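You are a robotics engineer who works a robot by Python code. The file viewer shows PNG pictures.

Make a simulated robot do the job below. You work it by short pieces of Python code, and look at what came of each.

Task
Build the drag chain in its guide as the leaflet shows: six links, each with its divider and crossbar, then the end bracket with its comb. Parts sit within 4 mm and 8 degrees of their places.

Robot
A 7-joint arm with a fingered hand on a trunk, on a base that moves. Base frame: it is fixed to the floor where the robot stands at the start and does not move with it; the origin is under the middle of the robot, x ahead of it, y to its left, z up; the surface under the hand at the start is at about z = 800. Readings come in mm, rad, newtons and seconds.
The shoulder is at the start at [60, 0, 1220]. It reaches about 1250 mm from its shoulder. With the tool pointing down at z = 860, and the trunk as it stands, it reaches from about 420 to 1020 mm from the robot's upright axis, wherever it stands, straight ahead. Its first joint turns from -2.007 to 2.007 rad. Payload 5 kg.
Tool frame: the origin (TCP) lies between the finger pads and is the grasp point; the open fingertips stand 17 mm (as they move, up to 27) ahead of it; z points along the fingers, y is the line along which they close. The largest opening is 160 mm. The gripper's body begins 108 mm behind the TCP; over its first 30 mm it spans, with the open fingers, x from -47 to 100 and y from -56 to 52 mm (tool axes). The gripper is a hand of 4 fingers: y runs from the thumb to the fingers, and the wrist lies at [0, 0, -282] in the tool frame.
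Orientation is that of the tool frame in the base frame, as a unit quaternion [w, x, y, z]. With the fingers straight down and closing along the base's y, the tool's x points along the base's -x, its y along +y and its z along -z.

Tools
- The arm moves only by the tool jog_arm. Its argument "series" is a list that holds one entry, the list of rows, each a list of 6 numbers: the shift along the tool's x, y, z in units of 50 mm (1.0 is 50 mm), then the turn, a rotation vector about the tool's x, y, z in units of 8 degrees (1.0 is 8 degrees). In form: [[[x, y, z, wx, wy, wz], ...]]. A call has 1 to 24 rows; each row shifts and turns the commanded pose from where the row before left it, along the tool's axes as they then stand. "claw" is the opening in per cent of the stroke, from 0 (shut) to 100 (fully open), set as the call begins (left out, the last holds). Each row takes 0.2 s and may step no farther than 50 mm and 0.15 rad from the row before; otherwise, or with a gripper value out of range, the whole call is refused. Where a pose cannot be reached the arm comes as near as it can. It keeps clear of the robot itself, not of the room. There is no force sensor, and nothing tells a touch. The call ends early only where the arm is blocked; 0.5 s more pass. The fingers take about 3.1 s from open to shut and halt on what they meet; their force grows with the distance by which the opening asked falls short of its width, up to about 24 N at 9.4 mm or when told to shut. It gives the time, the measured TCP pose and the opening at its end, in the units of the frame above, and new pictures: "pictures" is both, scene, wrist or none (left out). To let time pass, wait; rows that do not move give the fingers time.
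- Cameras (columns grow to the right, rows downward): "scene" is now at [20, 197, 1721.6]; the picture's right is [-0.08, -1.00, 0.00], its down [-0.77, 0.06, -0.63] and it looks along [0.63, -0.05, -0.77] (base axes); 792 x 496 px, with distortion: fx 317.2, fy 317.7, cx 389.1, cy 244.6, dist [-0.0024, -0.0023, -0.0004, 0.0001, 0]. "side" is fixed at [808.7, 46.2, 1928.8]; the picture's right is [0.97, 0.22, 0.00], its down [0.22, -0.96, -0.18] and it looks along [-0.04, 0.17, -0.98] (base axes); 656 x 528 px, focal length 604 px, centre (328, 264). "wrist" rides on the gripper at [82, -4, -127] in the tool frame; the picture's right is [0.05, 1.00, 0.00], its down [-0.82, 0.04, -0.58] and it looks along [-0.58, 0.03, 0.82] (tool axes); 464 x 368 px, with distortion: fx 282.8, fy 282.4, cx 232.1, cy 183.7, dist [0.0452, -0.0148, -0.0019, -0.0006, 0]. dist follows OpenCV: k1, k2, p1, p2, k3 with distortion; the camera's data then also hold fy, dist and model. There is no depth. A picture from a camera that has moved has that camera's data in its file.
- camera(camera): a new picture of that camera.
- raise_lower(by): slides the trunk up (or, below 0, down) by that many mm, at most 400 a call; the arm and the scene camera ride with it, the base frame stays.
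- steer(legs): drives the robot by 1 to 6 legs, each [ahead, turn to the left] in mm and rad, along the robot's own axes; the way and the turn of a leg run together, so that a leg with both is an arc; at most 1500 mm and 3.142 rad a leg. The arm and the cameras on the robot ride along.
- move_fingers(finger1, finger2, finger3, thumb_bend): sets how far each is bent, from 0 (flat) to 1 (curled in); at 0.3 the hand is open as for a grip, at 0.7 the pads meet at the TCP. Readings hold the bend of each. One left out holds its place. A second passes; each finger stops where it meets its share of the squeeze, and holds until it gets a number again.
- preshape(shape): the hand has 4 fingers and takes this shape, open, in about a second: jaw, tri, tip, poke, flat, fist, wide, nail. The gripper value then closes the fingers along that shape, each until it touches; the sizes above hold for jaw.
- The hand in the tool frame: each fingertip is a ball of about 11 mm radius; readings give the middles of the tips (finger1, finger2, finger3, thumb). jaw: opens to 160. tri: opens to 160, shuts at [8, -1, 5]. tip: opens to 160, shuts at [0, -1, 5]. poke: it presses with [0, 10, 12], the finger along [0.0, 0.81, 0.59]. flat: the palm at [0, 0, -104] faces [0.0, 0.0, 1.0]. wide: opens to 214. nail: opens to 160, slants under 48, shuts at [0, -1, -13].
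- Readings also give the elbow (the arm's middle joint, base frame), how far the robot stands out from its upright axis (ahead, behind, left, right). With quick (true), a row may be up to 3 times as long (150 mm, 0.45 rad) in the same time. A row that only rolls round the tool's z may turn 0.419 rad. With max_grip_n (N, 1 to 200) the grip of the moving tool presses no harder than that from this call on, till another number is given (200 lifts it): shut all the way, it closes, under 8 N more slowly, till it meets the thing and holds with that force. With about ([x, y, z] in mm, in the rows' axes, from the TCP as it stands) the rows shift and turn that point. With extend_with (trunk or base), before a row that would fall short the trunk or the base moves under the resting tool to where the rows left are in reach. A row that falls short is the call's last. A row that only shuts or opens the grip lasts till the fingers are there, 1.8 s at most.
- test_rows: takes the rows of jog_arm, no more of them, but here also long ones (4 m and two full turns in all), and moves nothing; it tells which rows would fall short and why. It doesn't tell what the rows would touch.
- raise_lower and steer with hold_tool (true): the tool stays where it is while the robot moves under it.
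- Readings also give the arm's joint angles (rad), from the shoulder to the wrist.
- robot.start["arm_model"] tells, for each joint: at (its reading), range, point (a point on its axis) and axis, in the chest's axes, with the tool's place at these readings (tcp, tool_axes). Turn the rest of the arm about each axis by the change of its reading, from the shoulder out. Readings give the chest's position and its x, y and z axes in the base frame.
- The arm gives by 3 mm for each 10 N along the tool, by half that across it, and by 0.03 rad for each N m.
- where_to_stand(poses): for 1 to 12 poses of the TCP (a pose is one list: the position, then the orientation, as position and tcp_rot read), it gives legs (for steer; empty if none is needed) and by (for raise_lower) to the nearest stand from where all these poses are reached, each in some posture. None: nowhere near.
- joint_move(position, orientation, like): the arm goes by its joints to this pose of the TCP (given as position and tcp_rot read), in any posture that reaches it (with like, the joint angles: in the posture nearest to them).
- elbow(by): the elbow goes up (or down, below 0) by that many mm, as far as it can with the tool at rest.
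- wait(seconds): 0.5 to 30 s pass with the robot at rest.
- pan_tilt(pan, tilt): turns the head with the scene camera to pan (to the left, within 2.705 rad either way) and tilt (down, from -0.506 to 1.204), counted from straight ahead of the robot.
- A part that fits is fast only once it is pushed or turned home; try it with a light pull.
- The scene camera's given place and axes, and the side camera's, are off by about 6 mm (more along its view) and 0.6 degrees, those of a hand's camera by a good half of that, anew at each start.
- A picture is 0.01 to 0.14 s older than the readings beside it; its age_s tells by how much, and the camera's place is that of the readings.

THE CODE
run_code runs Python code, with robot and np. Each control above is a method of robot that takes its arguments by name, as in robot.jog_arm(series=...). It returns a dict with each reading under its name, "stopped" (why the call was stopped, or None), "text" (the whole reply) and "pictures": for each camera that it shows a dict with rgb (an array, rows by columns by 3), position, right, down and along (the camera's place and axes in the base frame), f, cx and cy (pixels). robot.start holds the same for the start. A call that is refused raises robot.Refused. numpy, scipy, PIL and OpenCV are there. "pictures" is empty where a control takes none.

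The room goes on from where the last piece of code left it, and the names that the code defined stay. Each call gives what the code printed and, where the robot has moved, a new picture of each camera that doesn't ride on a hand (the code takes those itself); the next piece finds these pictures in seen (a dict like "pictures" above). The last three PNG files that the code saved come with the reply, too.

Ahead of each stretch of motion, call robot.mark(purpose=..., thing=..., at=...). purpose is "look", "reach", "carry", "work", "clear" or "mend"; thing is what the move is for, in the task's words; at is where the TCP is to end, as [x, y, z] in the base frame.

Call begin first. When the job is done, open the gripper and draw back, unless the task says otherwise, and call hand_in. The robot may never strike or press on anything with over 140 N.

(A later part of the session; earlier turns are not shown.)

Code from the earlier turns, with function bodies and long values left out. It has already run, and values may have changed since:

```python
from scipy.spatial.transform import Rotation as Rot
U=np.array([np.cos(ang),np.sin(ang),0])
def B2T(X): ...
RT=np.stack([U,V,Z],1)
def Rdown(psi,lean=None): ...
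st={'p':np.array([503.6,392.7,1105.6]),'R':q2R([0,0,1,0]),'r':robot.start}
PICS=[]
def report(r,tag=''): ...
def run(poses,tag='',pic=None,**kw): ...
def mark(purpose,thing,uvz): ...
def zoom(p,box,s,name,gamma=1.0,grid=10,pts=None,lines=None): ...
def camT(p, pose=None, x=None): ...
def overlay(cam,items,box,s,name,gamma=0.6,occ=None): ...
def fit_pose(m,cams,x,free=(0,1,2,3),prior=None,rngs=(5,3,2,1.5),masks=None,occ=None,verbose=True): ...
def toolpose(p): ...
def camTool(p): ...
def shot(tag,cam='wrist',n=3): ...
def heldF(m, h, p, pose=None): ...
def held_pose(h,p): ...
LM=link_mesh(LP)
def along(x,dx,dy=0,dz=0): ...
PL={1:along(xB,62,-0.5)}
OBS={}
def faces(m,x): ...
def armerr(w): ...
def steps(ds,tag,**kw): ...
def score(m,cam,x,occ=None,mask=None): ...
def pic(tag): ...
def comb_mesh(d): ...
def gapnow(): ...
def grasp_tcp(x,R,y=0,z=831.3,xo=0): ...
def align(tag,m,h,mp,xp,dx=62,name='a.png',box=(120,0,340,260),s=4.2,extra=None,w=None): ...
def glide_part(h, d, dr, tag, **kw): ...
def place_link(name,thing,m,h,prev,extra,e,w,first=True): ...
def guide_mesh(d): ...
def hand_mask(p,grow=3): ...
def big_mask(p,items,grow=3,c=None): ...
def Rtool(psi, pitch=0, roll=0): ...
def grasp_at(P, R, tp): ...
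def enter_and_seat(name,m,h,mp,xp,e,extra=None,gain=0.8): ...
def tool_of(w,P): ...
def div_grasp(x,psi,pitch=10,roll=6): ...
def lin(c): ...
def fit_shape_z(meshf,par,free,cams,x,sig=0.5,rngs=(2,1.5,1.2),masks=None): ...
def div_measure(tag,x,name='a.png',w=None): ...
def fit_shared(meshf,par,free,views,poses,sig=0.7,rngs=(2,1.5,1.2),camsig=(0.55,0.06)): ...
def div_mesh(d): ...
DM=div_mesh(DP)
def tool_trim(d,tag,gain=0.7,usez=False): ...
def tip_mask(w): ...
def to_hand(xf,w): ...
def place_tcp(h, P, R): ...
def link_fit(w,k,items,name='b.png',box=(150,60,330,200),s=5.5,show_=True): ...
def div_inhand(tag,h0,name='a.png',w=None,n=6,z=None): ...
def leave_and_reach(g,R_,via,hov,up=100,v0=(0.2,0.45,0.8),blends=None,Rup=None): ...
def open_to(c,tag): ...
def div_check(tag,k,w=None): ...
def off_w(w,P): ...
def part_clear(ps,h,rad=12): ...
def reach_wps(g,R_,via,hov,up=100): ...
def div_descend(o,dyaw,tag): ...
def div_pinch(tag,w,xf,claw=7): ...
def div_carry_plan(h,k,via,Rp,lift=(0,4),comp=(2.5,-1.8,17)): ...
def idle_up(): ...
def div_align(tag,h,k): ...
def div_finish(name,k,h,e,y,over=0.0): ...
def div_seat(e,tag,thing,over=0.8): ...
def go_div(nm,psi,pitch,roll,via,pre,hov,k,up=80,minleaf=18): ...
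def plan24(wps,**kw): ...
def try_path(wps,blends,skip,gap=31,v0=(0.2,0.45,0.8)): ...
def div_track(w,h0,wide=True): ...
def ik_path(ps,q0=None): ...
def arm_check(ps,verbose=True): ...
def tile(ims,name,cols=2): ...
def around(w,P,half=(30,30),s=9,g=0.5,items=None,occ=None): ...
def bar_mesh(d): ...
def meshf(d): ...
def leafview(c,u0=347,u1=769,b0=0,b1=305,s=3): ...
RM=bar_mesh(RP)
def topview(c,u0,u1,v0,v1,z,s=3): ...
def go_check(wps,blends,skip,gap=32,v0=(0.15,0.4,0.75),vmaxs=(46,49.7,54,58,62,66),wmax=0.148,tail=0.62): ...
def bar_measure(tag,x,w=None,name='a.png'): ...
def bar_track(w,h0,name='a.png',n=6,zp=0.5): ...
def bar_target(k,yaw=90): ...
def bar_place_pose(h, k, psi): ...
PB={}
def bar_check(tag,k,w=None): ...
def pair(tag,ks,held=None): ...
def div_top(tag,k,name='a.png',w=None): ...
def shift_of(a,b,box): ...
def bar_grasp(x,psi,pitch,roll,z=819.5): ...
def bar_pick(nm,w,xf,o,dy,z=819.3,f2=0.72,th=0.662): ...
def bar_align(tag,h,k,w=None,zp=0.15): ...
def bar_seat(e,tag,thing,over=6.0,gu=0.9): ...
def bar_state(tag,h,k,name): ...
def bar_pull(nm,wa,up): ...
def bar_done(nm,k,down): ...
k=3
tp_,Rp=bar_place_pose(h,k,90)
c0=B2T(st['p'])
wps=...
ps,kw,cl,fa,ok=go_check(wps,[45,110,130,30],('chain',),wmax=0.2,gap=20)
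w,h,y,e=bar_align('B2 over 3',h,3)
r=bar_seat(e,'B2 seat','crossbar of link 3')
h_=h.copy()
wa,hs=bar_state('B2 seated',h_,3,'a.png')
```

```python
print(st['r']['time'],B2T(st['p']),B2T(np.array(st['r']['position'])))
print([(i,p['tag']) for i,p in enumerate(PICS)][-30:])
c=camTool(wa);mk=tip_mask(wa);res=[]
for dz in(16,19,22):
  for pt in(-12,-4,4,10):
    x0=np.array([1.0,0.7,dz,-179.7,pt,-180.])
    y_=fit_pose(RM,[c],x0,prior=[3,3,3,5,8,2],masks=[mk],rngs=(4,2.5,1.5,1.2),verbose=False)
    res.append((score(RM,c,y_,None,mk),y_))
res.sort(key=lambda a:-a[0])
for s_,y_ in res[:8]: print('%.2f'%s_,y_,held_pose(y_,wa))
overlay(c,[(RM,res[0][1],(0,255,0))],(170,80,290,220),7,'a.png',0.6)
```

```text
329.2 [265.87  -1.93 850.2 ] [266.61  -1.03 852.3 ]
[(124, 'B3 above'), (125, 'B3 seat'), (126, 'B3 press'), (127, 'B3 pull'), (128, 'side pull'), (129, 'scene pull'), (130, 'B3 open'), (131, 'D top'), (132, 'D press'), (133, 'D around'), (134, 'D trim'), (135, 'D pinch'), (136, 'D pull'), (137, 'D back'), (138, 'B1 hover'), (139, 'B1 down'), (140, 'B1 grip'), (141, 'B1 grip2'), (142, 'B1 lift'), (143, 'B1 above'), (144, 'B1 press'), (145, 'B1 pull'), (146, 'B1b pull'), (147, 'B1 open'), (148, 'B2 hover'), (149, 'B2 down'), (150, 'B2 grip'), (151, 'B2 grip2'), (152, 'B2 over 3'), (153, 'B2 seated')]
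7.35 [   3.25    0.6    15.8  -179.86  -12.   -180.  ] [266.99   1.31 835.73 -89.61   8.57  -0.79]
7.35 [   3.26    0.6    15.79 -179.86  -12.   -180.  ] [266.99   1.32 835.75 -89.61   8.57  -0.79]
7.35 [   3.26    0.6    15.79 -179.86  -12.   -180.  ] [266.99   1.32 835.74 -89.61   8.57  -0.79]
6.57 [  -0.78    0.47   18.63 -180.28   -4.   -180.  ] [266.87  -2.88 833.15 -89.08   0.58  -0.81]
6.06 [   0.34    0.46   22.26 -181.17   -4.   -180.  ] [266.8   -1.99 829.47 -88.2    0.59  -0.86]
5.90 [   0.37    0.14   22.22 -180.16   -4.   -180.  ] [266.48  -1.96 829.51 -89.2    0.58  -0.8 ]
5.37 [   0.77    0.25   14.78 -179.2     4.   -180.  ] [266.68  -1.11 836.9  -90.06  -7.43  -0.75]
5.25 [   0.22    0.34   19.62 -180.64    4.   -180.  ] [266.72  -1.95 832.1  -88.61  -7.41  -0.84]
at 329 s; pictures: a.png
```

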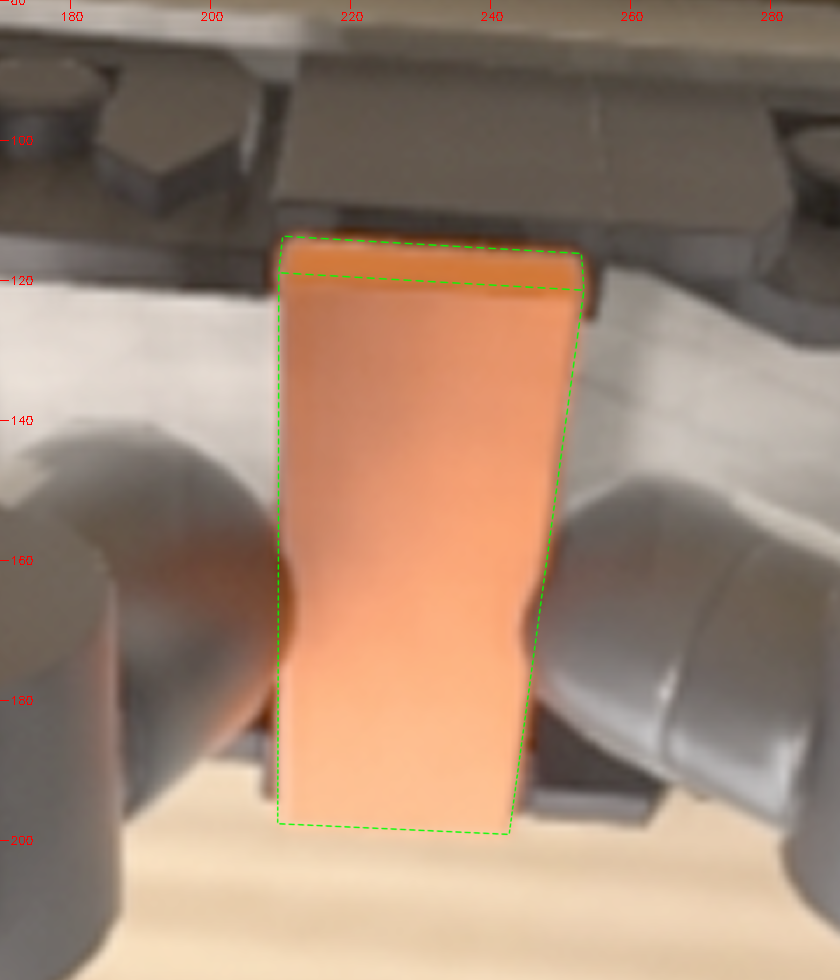

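```python
res=[]
for pt in(-11,-13,-15,-17):
  for dz in(14,16,18):
    x0=np.array([3.2,0.6,dz,-179.8,pt,-180.])
    y_=fit_pose(RM,[c],x0,free=(0,1,2,3,4,5),prior=[3,3,3,5,6,2],masks=[mk],rngs=(3,2,1.5,1.2),verbose=False)
    res.append((score(RM,c,y_,None,mk),y_))
res.sort(key=lambda a:-a[0])
for s_,y_ in res[:8]: print('%.2f'%s_,y_,held_pose(y_,wa))
hs=res[0][1];xl=held_pose(hs,wa)
y=link_fit(wa,3,[heldF(RM,hs,wa)]+[faces(RM,PB[j]) for j in PB]+[faces(DM,along(PL[3],0,0,4.6))],box=(150,70,320,220),s=6)
overlay(c,[(RM,hs,(0,255,0))],(170,80,290,220),7,'a.png',0.6)
V=np.unique(faces(RM,np.zeros(6)).reshape(-1,3).round(2),axis=0);print(V)
V=np.unique(faces(LM,np.zeros(6)).reshape(-1,3).round(2),axis=0);print(V[(np.abs(V[:,0])<12)])
tile([zoom(PICS[i],(170,80,290,220),4,None,0.6) for i in(126,144,153)],'c.png')
```

```text
7.37 [   3.47    0.64   15.45 -179.87  -12.25 -179.77] [267.03   1.55 836.07 -89.6    8.82  -0.57]
7.37 [   3.5     0.65   15.41 -179.88  -12.26 -179.72] [267.04   1.58 836.11 -89.59   8.83  -0.52]
7.36 [   3.51    0.65   15.39 -179.89  -12.27 -179.71] [267.04   1.59 836.12 -89.59   8.84  -0.51]
7.35 [   3.56    0.69   15.34 -179.87  -12.24 -179.49] [267.08   1.65 836.18 -89.6    8.81  -0.29]
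7.35 [   3.61    0.7    15.25 -179.89  -12.28 -179.46] [267.09   1.7  836.26 -89.58   8.85  -0.26]
7.18 [   3.35    0.72   15.2  -179.86  -13.11 -179.31] [267.12   1.45 836.33 -89.62   9.68  -0.11]
7.13 [   3.21    0.7    15.42 -179.87  -13.08 -179.36] [267.1    1.29 836.11 -89.61   9.65  -0.16]
7.13 [   3.22    0.73   15.38 -179.88  -13.08 -179.22] [267.12   1.31 836.15 -89.61   9.65  -0.01]
link 3 [267.69  -0.79 803.     0.25   0.     0.  ] with z [267.71  -1.08 802.35   0.21   0.     0.  ] score 4.53
[[-28.  -10.    6.7]
 [-28.  -10.   10.9]
 [-28.   10.    6.7]
 [-28.   10.   10.9]
 [-19.9  -7.8   2.5]
 [-19.9  -7.8   6.7]
 [-19.9   7.8   2.5]
 [-19.9   7.8   6.7]
 [-18.3  -7.8   0. ]
 [-18.3   7.8   0. ]
 [-15.4  -7.8   0. ]
 [-15.4  -7.8   6.7]
 [-15.4   7.8   0. ]
 [-15.4   7.8   6.7]
 [ 15.4  -7.8   0. ]
 [ 15.4  -7.8   6.7]
 [ 15.4   7.8   0. ]
 [ 15.4   7.8   6.7]
 [ 18.3  -7.8   0. ]
 [ 18.3   7.8   0. ]
 [ 19.9  -7.8   2.5]
 [ 19.9  -7.8   6.7]
 [ 19.9   7.8   2.5]
 [ 19.9   7.8   6.7]
 [ 28.  -10.    6.7]
 [ 28.  -10.   10.9]
 [ 28.   10.    6.7]
 [ 28.   10.   10.9]]
[[-11.2   -9.2    2.8 ]
 [-11.2   -9.2    6.19]
 [-11.2   -7.     2.8 ]
 [-11.2   -7.     6.19]
 [-11.2    7.     2.8 ]
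 [-11.2    7.     6.19]
 [-11.2    9.2    2.8 ]
 [-11.2    9.2    6.19]
 [ -9.2   -7.     2.8 ]
 [ -9.2   -7.     6.19]
 [ -9.2    7.     2.8 ]
 [ -9.2    7.     6.19]
 [  9.2   -7.     2.8 ]
 [  9.2   -7.     6.19]
 [  9.2    7.     2.8 ]
 [  9.2    7.     6.19]
 [ 11.2   -9.2    2.8 ]
 [ 11.2   -9.2    6.19]
 [ 11.2   -7.     2.8 ]
 [ 11.2   -7.     6.19]
 [ 11.2    7.     2.8 ]
 [ 11.2    7.     6.19]
 [ 11.2    9.2    2.8 ]
 [ 11.2    9.2    6.19]]
at 329 s; pictures: b.png, a.png, c.png
```

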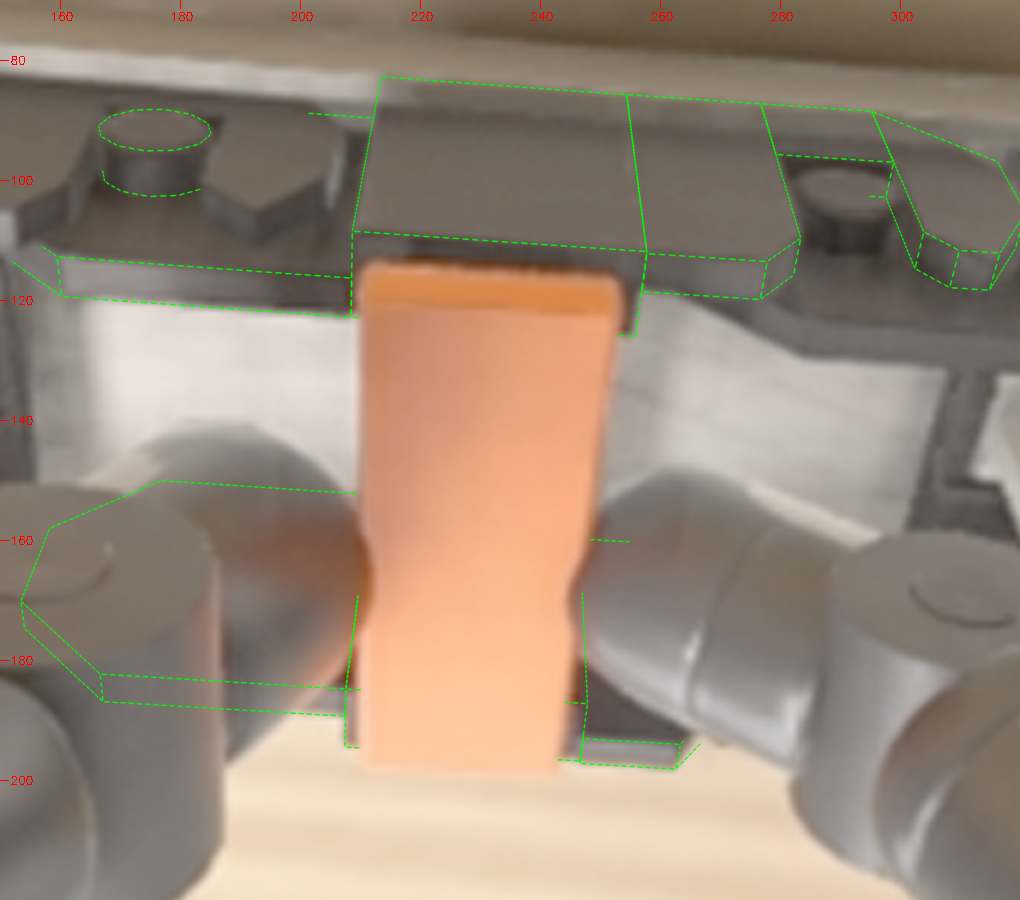

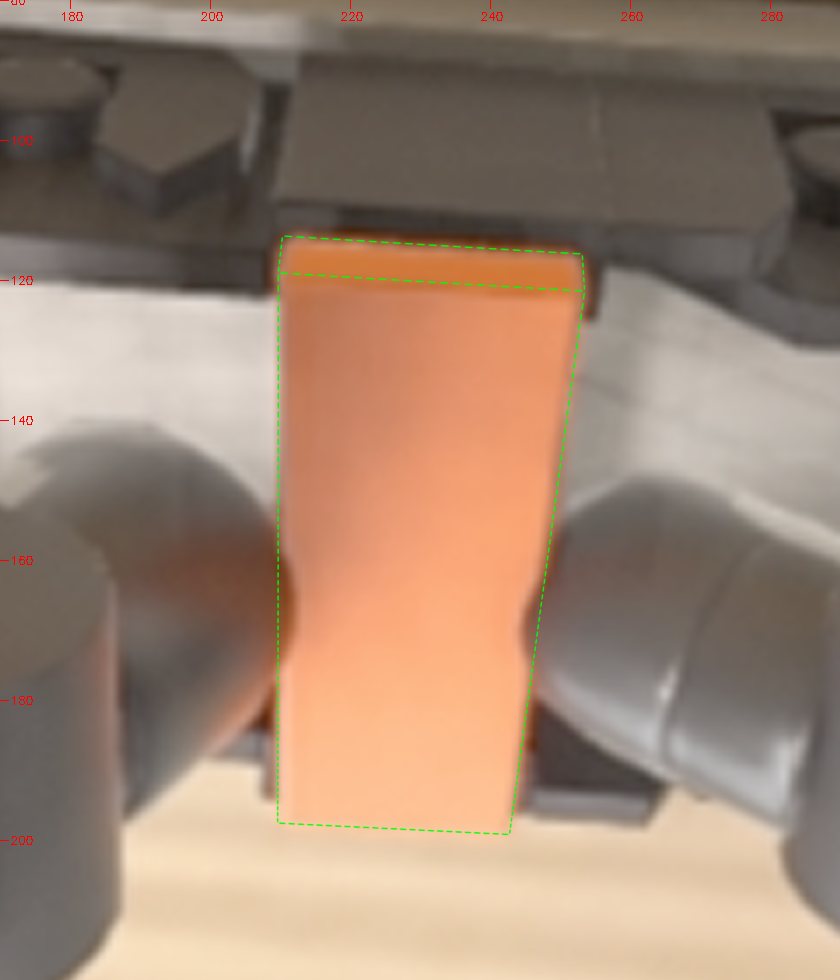

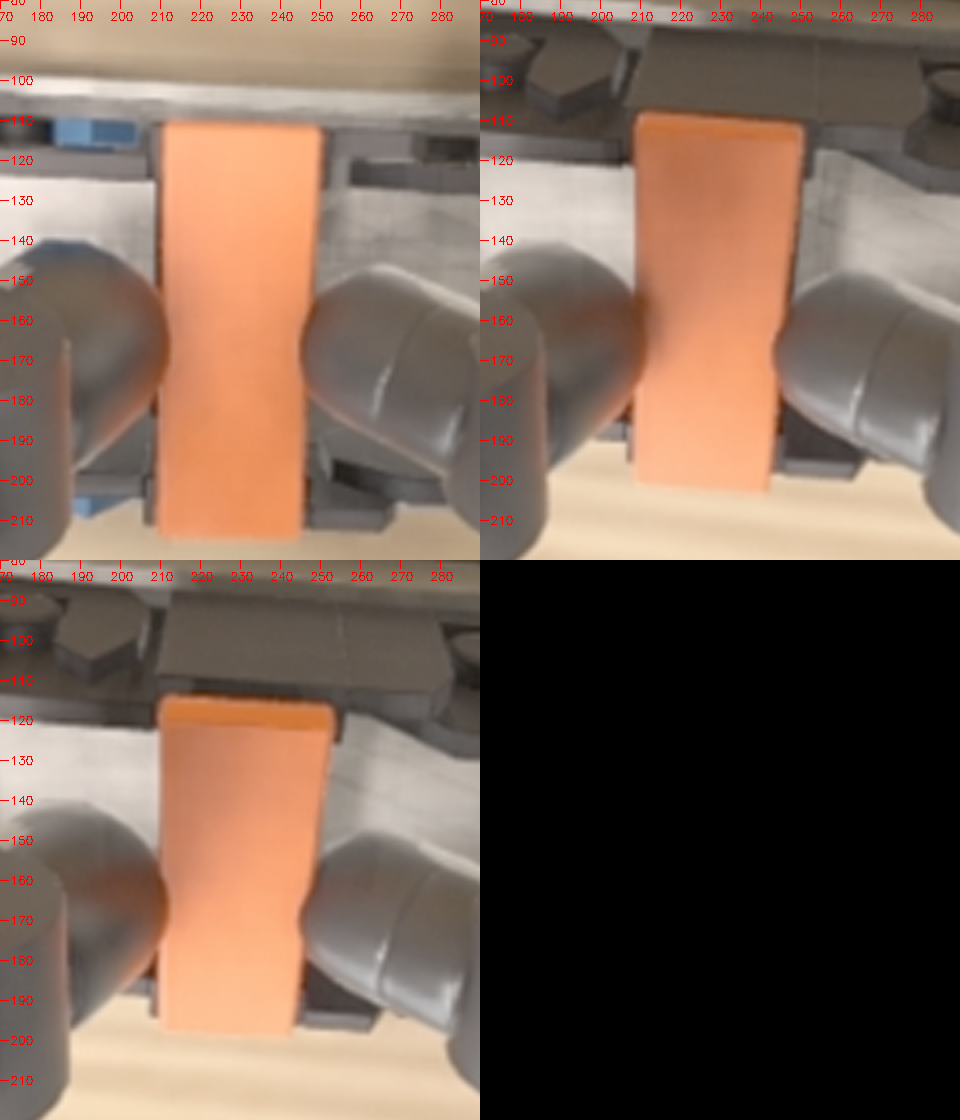

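```python
V=np.unique(faces(LM,np.zeros(6)).reshape(-1,3).round(2),axis=0);print(V[(V[:,2]>35)&(V[:,1]>0)])
mark('mend','crossbar of link 3',B2T(st['p'])+[0.5,-2,-2])
r=steps([(0.1,-0.4,2.2),(0.4,-1.6,3.2),(0.5,-2.1,2.5),(0.5,-2.1,0),(0.5,-1.9,-2.2),(0.5,-1.7,-3.8),(0.5,-1.6,-4.6)],'B2 reseat');print(r['fingertips'])
def bar_state2(tag,k,name='a.png',w=None):
    w=w or shot(tag);c=camTool(w);mk=tip_mask(w);res=[]
    hb=to_hand(bar_target(k,-90),w)
    for dz in(0,-2.5):
      for dp in(0,-8,8):
        x0=hb.copy();x0[2]+=dz-(2 if dp else 0);x0[4]+=dp;x0[0]-=dp*0.19
        y_=fit_pose(RM,[c],x0,free=(0,1,2,3,4,5),prior=[3,3,3,5,6,2],masks=[mk],rngs=(3,2,1.5,1.2),verbose=False)
        res.append((score(RM,c,y_,None,mk),y_))
    res.sort(key=lambda a:-a[0]);h2=res[0][1];print('hb',hb,'h',h2,['%.2f'%a[0] for a in res])
    overlay(c,[(RM,h2,(0,255,0))],(150,70,310,230),6,name,0.6)
    items=[heldF(RM,h2,w)]+[faces(RM,PB[j]) for j in PB]+[faces(DM,along(PL[k],0,0,4.6))]
    y=link_fit(w,k,items,show_=False);xl=held_pose(h2,w);print('bar - place',np.r_[xl[:3]-along(y,0,0,29.5)[:3],(xl[3]-y[3])%180-90,xl[4:]],'arm',armerr(w));return w,h2
wa,hs=bar_state2('B2 reseated',3)
```

```text
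[[-36.41  20.26  36.22]
 [-36.41  23.81  36.22]
 [-12.1   20.26  36.22]
 [-12.1   23.81  36.22]
 [-12.1   27.93  36.22]
 [ 12.1   20.26  36.22]
 [ 12.1   24.55  36.61]
 [ 12.1   27.93  36.22]
 [ 12.1   27.93  36.61]
 [ 22.02  24.55  36.61]
 [ 22.02  27.93  36.61]]
Traceback (most recent call last):
  File "code187", line 2, in <module>
    mark('mend','crossbar of link 3',B2T(st['p'])+[0.5,-2,-2])
                                     ~~~^^^^^^^^^
  File "code4", line 4, in B2T
    X=np.array(X,float); d=X-np.array([O[0],O[1],0]); return np.stack([d@U,d@V,d@Z],-1)
                                                                           ~^~
ValueError: matmul: Input operand 1 has a mismatch in its core dimension 0, with gufunc signature (n?,k),(k,m?)->(n?,m?) (size 166 is different from 3)
at 329 s; pictures: none, as the robot has not moved
```

```python
V=RT[:,1].copy();print(U,V,RT[:,0],np.cross(U,V),B2T(st['p']))
assert np.allclose(B2T(st['p']),[265.87,-1.93,850.2],atol=0.02)
mark('mend','crossbar of link 3',B2T(st['p'])+[0.5,-2,-2])
r=steps([(0.1,-0.4,2.2),(0.4,-1.6,3.2),(0.5,-2.1,2.5),(0.5,-2.1,0),(0.5,-1.9,-2.2),(0.5,-1.7,-3.8),(0.5,-1.6,-4.6)],'B2 reseat');print(r['fingertips'])
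def bar_state2(tag,k,name='a.png',w=None):
    w=w or shot(tag);c=camTool(w);mk=tip_mask(w);res=[]
    hb=to_hand(bar_target(k,-90),w)
    for dz in(0,-2.5):
      for dp in(0,-8,8):
        x0=hb.copy();x0[2]+=dz-(2 if dp else 0);x0[4]+=dp;x0[0]-=dp*0.19
        y_=fit_pose(RM,[c],x0,free=(0,1,2,3,4,5),prior=[3,3,3,5,6,2],masks=[mk],rngs=(3,2,1.5,1.2),verbose=False)
        res.append((score(RM,c,y_,None,mk),y_))
    res.sort(key=lambda a:-a[0]);h2=res[0][1];print('hb',hb,'h',h2,['%.2f'%a[0] for a in res])
    overlay(c,[(RM,h2,(0,255,0))],(150,70,310,230),6,name,0.6)
    items=[heldF(RM,h2,w)]+[faces(RM,PB[j]) for j in PB]+[faces(DM,along(PL[k],0,0,4.6))]
    y=link_fit(w,k,items,show_=False);xl=held_pose(h2,w);print('bar - place',np.r_[xl[:3]-along(y,0,0,29.5)[:3],(xl[3]-y[3])%180-90,xl[4:]],'arm',armerr(w));return w,h2
wa,hs=bar_state2('B2 reseated',3)
```

```text
[ 0.73 -0.68  0.  ] [0.68 0.73 0.  ] [ 0.73 -0.68  0.  ] [-0.  0.  1.] [265.87  -1.93 850.2 ]
[B2 reseat] t=331.0 at [265.52  -1.91 846.2 ] err [-0.85  1.62  0.6 ] ang [ 0.16  0.09 -0.37] gap 139.3 stopped None
[[29.8, 125.2, -14.5], [0.2, 16.9, 5.7], [-29.7, 125.0, -14.6], [0.5, -25.3, 5.3]]
hb [   1.55    2.06   14.08 -179.42   -3.47 -179.12] h [   1.35    1.08    9.31 -178.2     1.09 -178.54] ['3.57', '3.37', '3.04', '3.04', '2.82', '2.79']
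link 3 [266.22  -1.48 803.     0.25   0.     0.  ] with z [266.32  -1.42 803.15   0.6    0.     0.  ] score 4.75
bar - place [ 0.52  0.16  4.33 -1.74 -4.58  0.66] arm [-0.45  1.49  0.77]
at 331 s; pictures: scene, side, a.png
```

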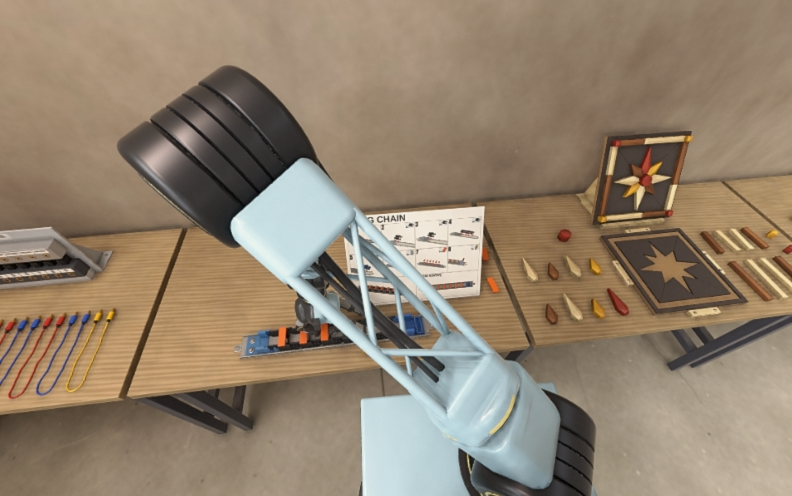

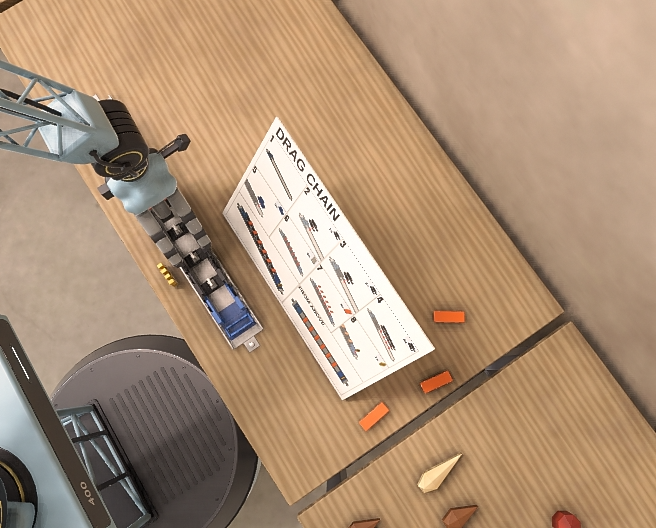

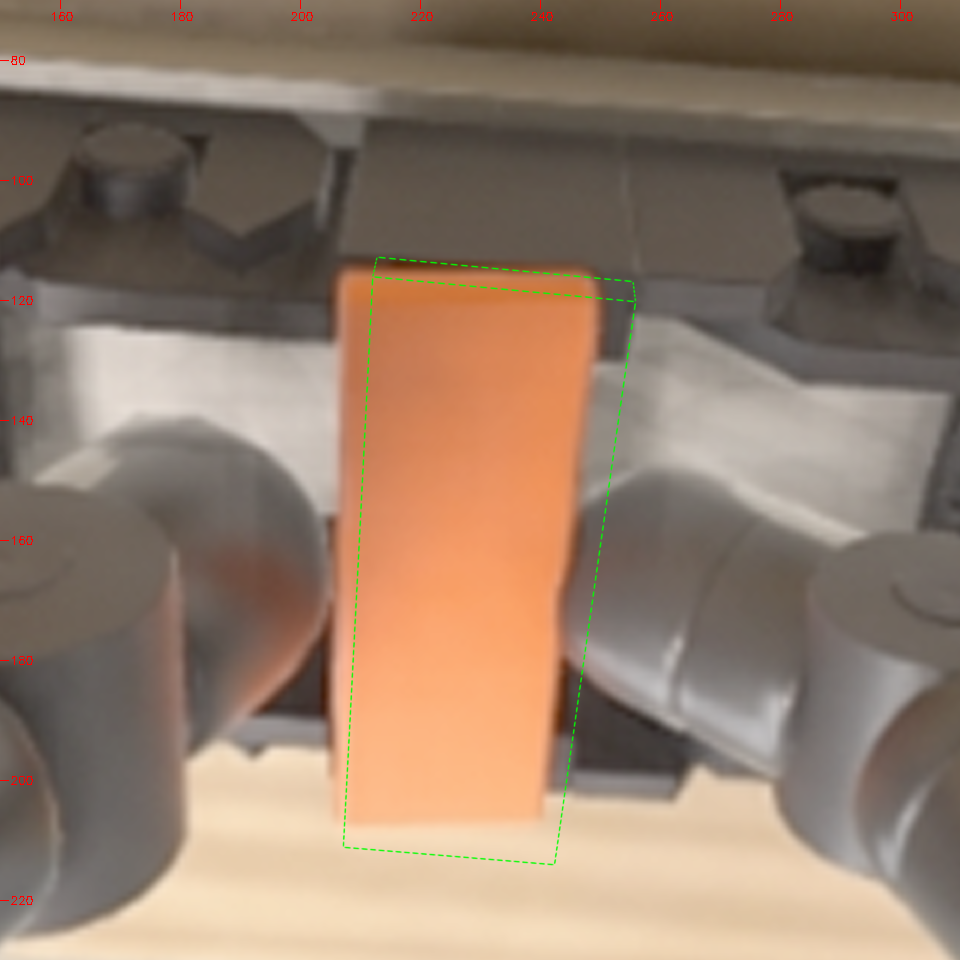

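```python
c=camTool(wa);mk=tip_mask(wa);res=[]
for dz in(11,14):
  for rl in(-16,-8,0,8,16):
    for yw in(-2.5,0.5):
      x0=np.array([1.5,-1.2+rl*0.19,dz,-180+yw,-3.5,-180.+rl])
      y_=fit_pose(RM,[c],x0,free=(0,1,2,3,4,5),prior=[3,3,3,5,6,6],masks=[mk],rngs=(3,2,1.5,1.2),verbose=False)
      res.append((score(RM,c,y_,None,mk),y_))
res.sort(key=lambda a:-a[0])
for s_,y_ in res[:8]: print('%.2f'%s_,y_,held_pose(y_,wa))
hs=res[0][1]
overlay(c,[(RM,hs,(0,255,0))],(170,80,290,220),7,'a.png',0.6)
zoom(wa,(170,80,290,220),7,'b.png',0.5)
print(st['r']['bend'])
```

```text
7.57 [   1.13   -2.02   12.88 -179.57   -3.66 -185.28] [263.69  -1.72 833.48 -89.85   0.2   -6.17]
7.57 [   1.09   -2.03   12.95 -179.56   -3.61 -185.28] [263.69  -1.77 833.42 -89.86   0.14  -6.16]
7.57 [   1.29   -1.93   12.55 -179.67   -3.82 -184.81] [263.78  -1.53 833.8  -89.75   0.35  -5.7 ]
7.57 [   1.1    -2.04   12.92 -179.55   -3.63 -185.39] [263.67  -1.75 833.44 -89.87   0.16  -6.27]
7.57 [   1.05   -2.02   13.01 -179.56   -3.57 -185.23] [263.69  -1.8  833.36 -89.86   0.1   -6.12]
7.56 [   1.04   -2.05   13.03 -179.53   -3.55 -185.36] [263.66  -1.82 833.34 -89.88   0.08  -6.24]
7.56 [   0.98   -2.03   13.11 -179.55   -3.47 -185.2 ] [263.68  -1.88 833.26 -89.86  -0.    -6.08]
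7.56 [   0.99   -1.94   13.06 -179.59   -3.41 -184.71] [263.78  -1.87 833.31 -89.82  -0.06  -5.6 ]
[0.02, 0.67, 0.01, 0.64]
at 331 s; pictures: a.png, b.png
```

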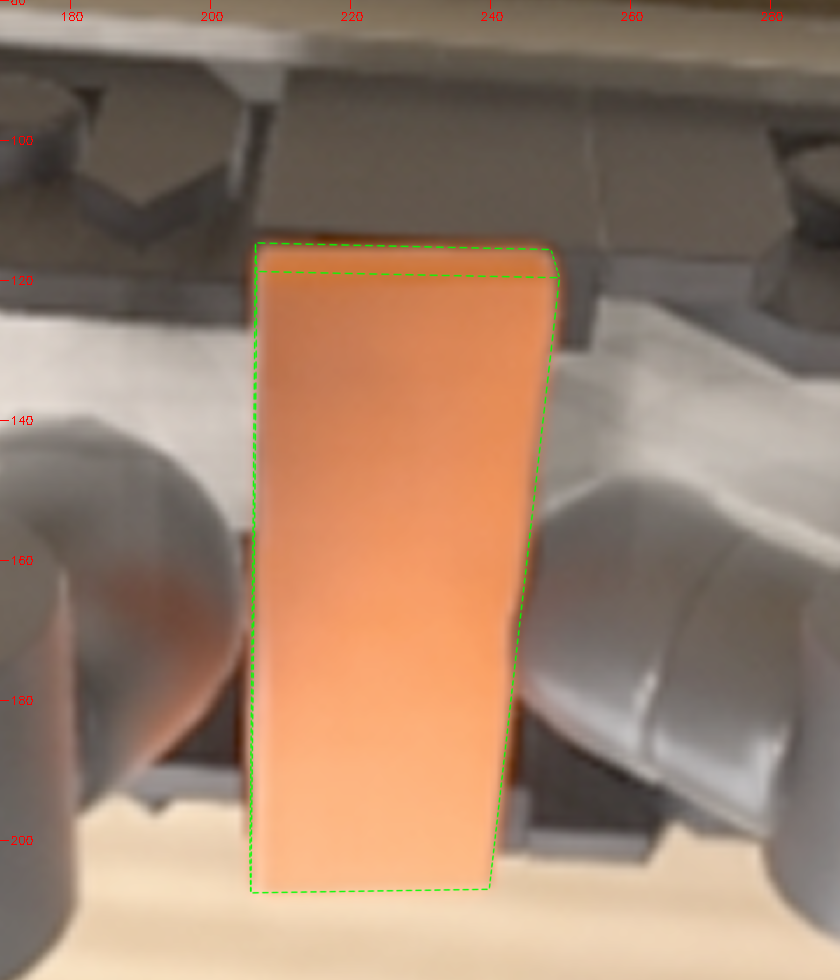

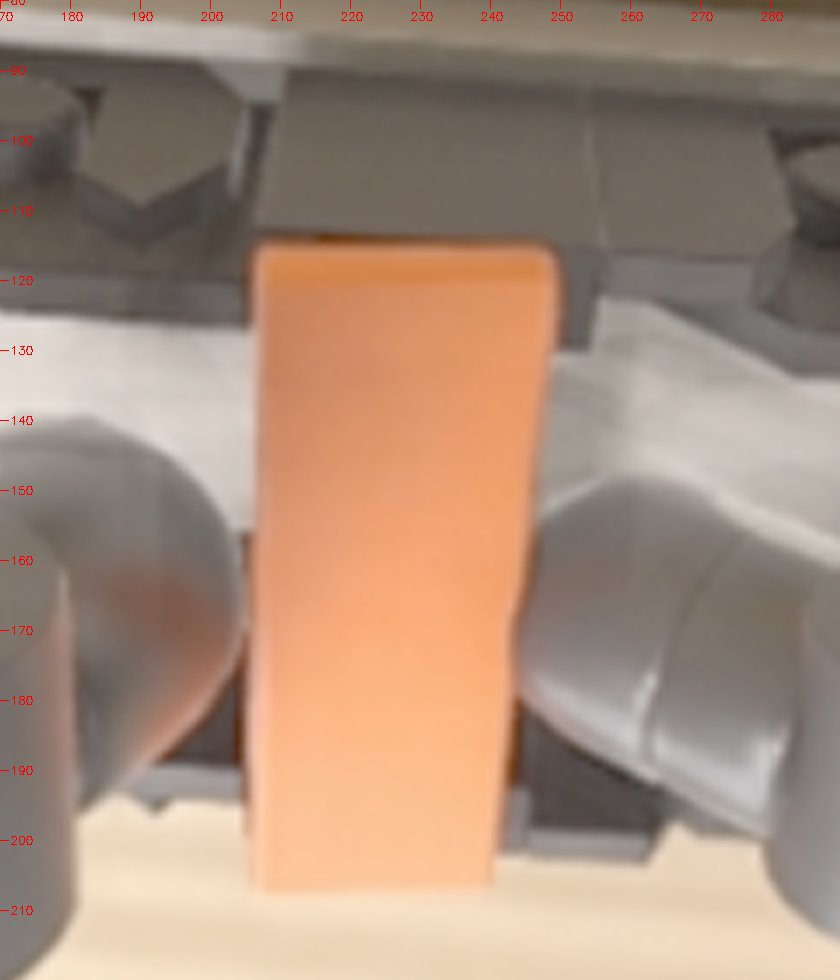

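```python
mark('mend','crossbar of link 3',B2T(st['p'])+[2.2,0,0])
r=steps([(0.9,0.2,0.2),(1.9,0.4,0.3),(2.3,0.5,0.3)],'B2 centre');print(r['fingertips'])
def bar_fit_any(w,k,name='a.png',rolls=(-8,0,8),pts=(0,),dus=(0,-2,2)):
    c=camT(w);mk=tip_mask(w);res=[]
    for du in dus:
      for rl in rolls:
       for pt in pts:
        x0=bar_target(k,-90)+[du,0,abs(rl)*0.15+abs(pt)*0.4,0,pt,rl]
        y_=fit_pose(RM,[c],x0,free=(0,1,2,3,4,5),prior=[3,3,2,5,4,6],masks=[mk],rngs=(3,2,1.5,1.2),verbose=False)
        res.append((score(RM,c,y_,None,mk),y_))
    res.sort(key=lambda a:-a[0]);xl=res[0][1]
    y=link_fit(w,k,[faces(RM,xl)]+[faces(RM,PB[j]) for j in PB if j!=k]+[faces(DM,along(PL[k],0,0,4.6))],show_=False)
    print('score %.2f'%res[0][0],'bar',xl,'bar - place',np.r_[xl[:3]-along(y,0,0,29.5)[:3],(xl[3]-y[3])%180-90,xl[4:]],'in hand',to_hand(xl,w),'arm',armerr(w))
    overlay(c,[(RM,xl,(0,255,0))],(150,70,310,230),6,name,0.55);return xl,y
w=shot('B2 centred');xl,y=bar_fit_any(w,3)
```

```text
[B2 centre] t=332.1 at [266.51  -1.94 845.  ] err [-2.16  1.09 -0.9 ] ang [ 0.16  0.09 -0.37] gap 140.4 stopped None
[[29.8, 125.2, -14.5], [-0.5, 15.5, 6.9], [-29.7, 125.0, -14.6], [0.0, -25.6, 5.5]]
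link 3 [266.44  -1.08 803.     0.25   0.     0.  ] with z [266.55  -1.3  802.44   0.55   0.     0.  ] score 4.53
score 7.80 bar [264.14  -1.52 833.23 -89.95   1.08  -5.78] bar - place [-2.4  -0.22  1.29 -0.5   1.08 -5.78] in hand [   1.45   -2.74   12.45 -179.42   -4.53  175.08] arm [-1.58  0.84 -0.21]
at 332 s; pictures: scene, side, a.png
```

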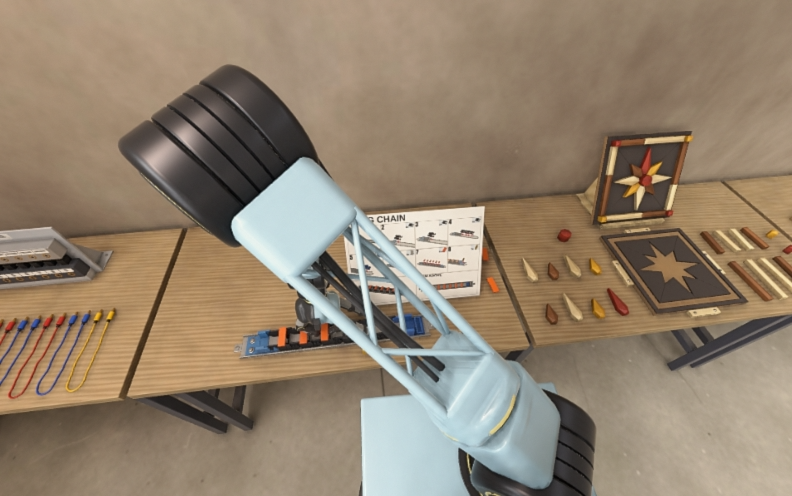

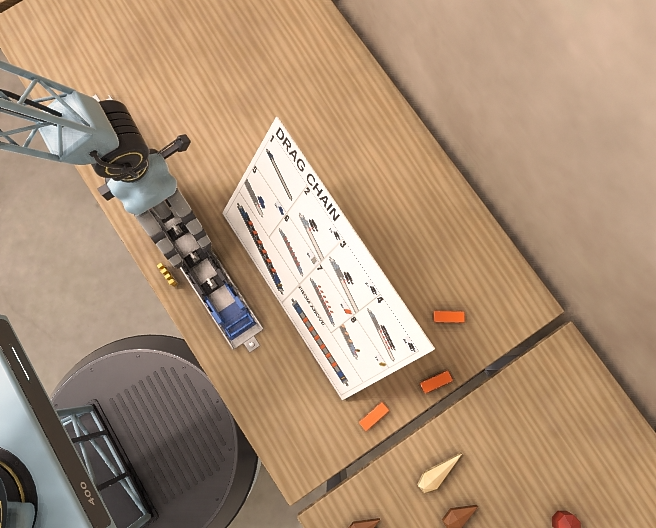

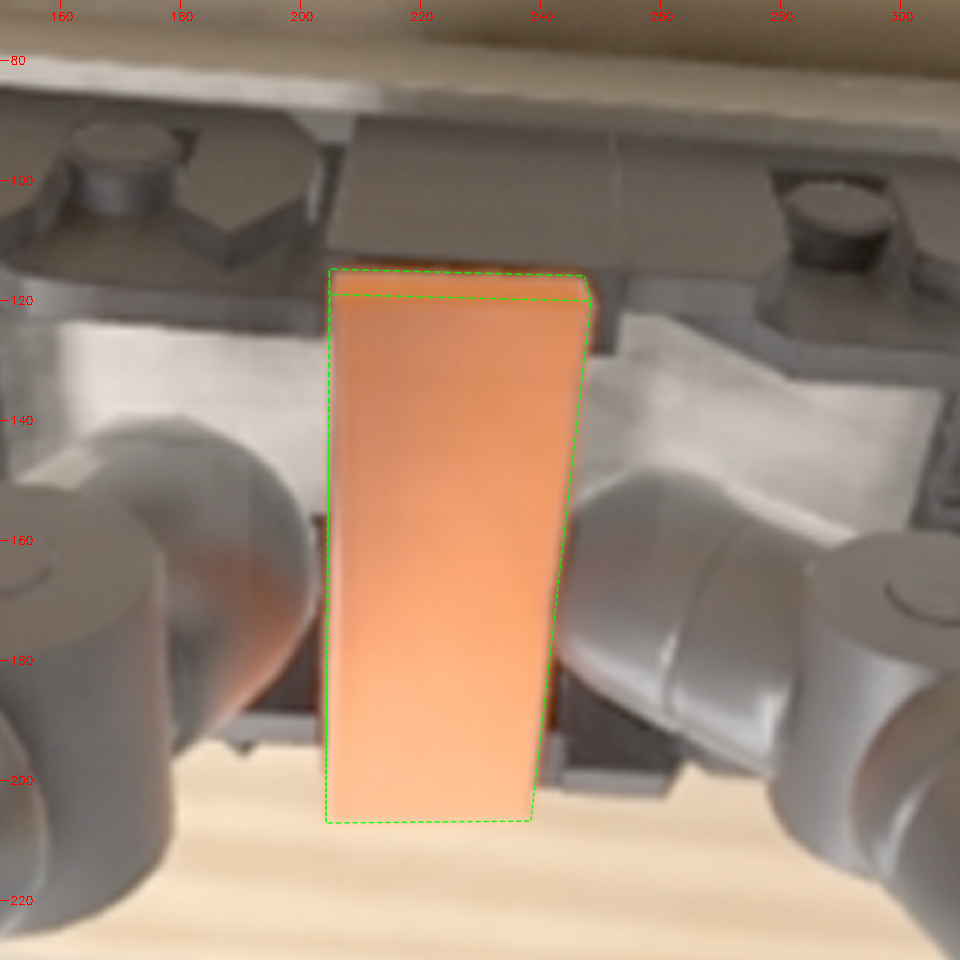

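```python
Vd=np.unique(faces(DM,along(PL[3],0,0,4.6)).reshape(-1,3).round(1),axis=0);print(Vd.min(0),Vd.max(0));print(Vd[Vd[:,2]>825])
t,R=toolpose(w);print(B2T(t+np.array(w['r']['fingertips'])@R.T))
p0=st['p'].copy()
r=run([(p0+RT@np.array(d,float),st['R']) for d in[(-0.8,0,0),(-1.3,0,0.5),(-1.3,0,3),(-1.3,0,6),(-1.3,0,7.8)]],'B2 loosen',claw=21.5);print(r['fingertips'])
w=shot('B2 loose');xl,y=bar_fit_any(w,3)
```

```text
[259.8  -7.4 807.6] [275.7   4.7 838. ]
[[259.8  -3.3 838. ]
 [259.8   0.6 838. ]
 [275.7  -3.2 838. ]
 [275.7   0.6 838. ]]
[[392.12  29.84 856.43]
 [282.49  -2.93 838.6 ]
 [392.65 -29.54 860.1 ]
 [241.41  -2.81 840.61]]
[B2 loosen] t=333.7 at [267.3   -1.33 853.4 ] err [-0.06  1.7  -0.3 ] ang [ 0.16  0.09 -0.27] gap 35.8 stopped None
[[29.8, 125.2, -14.5], [-0.5, 28.1, 6.0], [-29.7, 125.0, -14.6], [0.3, -30.7, 4.5]]
link 3 [266.82  -0.76 803.     0.25   0.     0.  ] with z [266.83  -0.52 803.33   0.53   0.     0.  ] score 4.65
score 7.98 bar [266.06  -0.29 834.7  -85.97   1.29  -0.83] bar - place [-0.77  0.23  1.87  3.5   1.29 -0.83] in hand [   2.11   -0.88   18.48  176.64   -4.61 -179.71] arm [-0.12  1.74 -0.45]
at 334 s; pictures: scene, side, a.png
```

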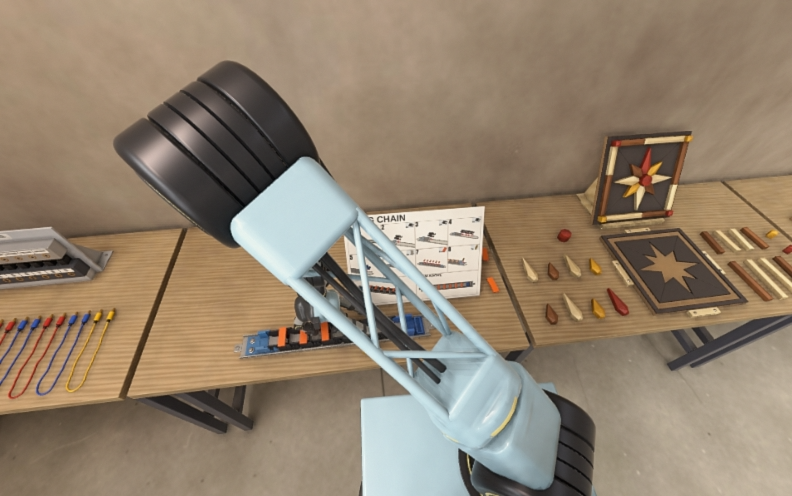

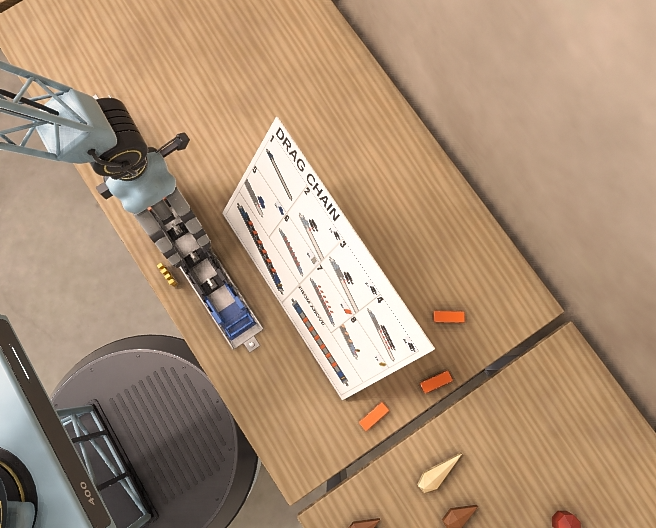

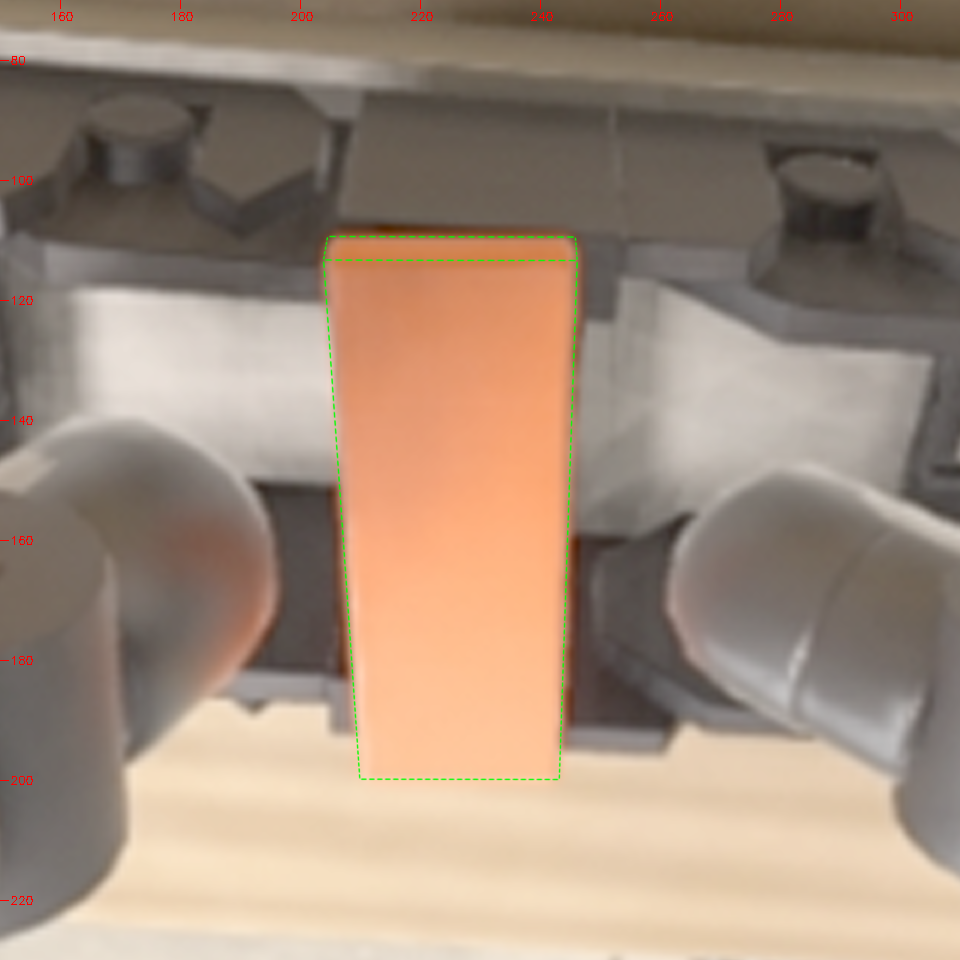

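```python
w3=w
xl2,y2=bar_fit_any(PICS[147],2,'b.png')
tile([zoom(a,(180,85,280,215),5,None,0.5) for a in(PICS[147],w3)],'a.png')
```

```text
link 2 [205.53  -2.01 803.     0.05   0.     0.  ] with z [205.63  -2.14 802.41   0.43   0.     0.  ] score 4.18
score 7.39 bar [205.4   -2.16 832.17 -90.07   0.59  -0.29] bar - place [-0.23 -0.02  0.27 -0.5   0.59 -0.29] in hand [   2.87    0.84   16.78 -179.91   -2.52 -176.75] arm [-1.3   0.28 -0.28]
at 334 s; pictures: b.png, a.png
```

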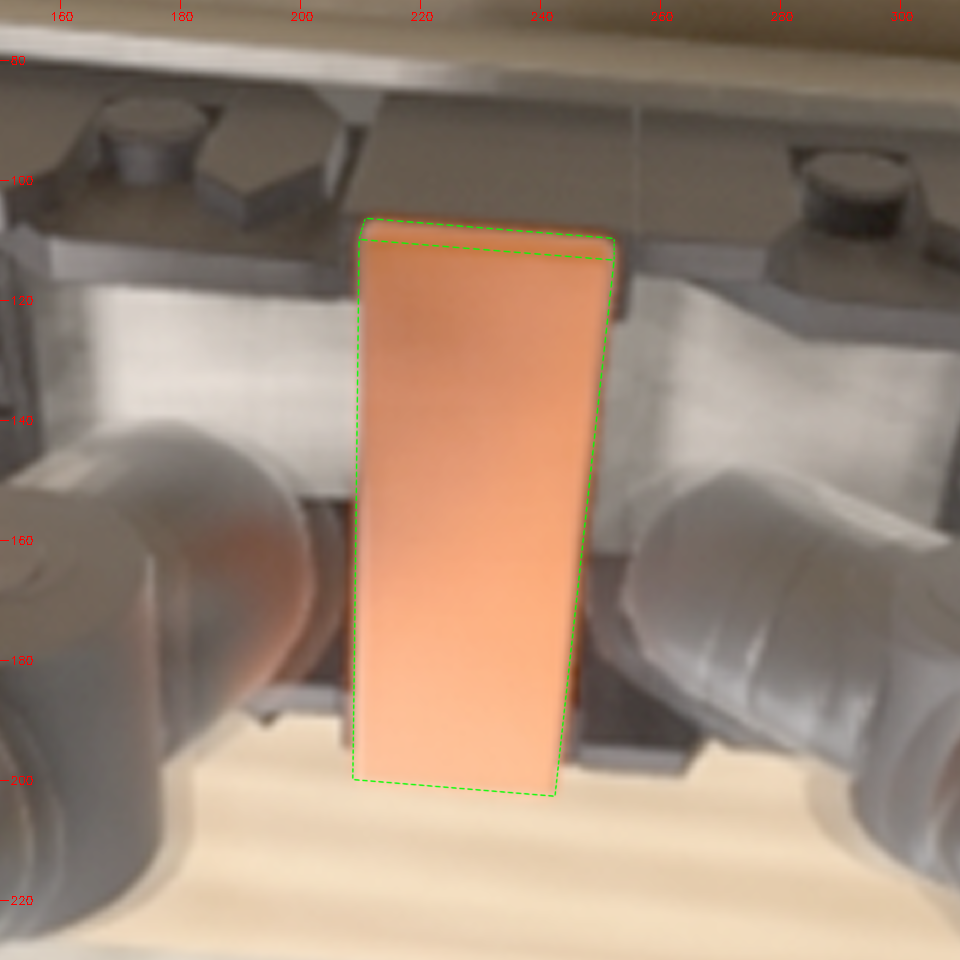

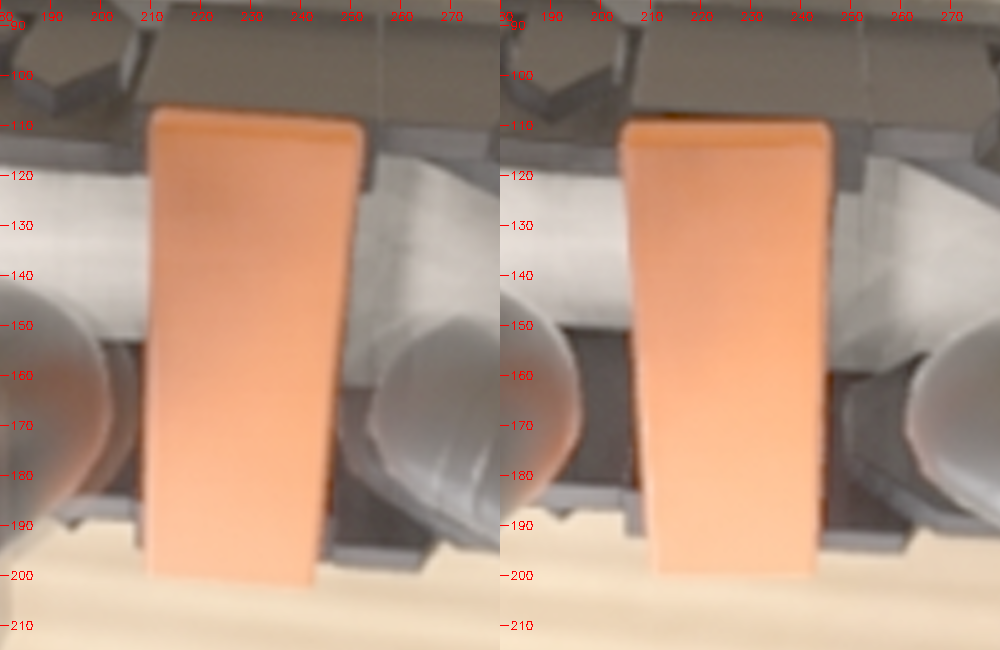

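```python
mark('mend','crossbar of link 3',B2T(st['p'])+[-0.5,0.5,1.2])
r=steps([(-0.4,0.4,0.9),(-0.5,0.5,1.2)],'B2 up');
r=robot.move_fingers(finger2=0.72,thumb_bend=0.67);report(r,'B2 regrip');print(r['bend'],r['fingertips'])
w=shot('B2 regrip');xl,y=bar_fit_any(w,3)
```

```text
[B2 up] t=334.2 at [266.52  -1.52 853.9 ] err [-0.35  1.01 -1.  ] ang [ 0.16  0.09 -0.37] gap 35.8 stopped None
[B2 regrip] t=335.4 at [266.45  -1.45 854.  ] err [-0.42  1.08 -0.9 ] ang [ 0.16  0.09 -0.37] gap 133.8 stopped None
[0.02, 0.66, 0.01, 0.67] [[29.8, 125.2, -14.5], [-0.5, 18.5, 7.2], [-29.7, 125.0, -14.6], [-0.1, -20.0, 4.7]]
link 3 [267.15  -1.   803.     0.25   0.     0.  ] with z [267.29  -0.89 803.14   0.63   0.     0.  ] score 4.34
score 7.17 bar [267.08  -1.82 832.78 -87.2    0.07  -0.01] bar - place [-0.21 -0.93  0.14  2.17  0.07 -0.01] in hand [   1.01    1.43   21.43  177.83   -3.42 -178.96] arm [-0.87  0.96 -0.65]
at 335 s; pictures: scene, side, a.png
```

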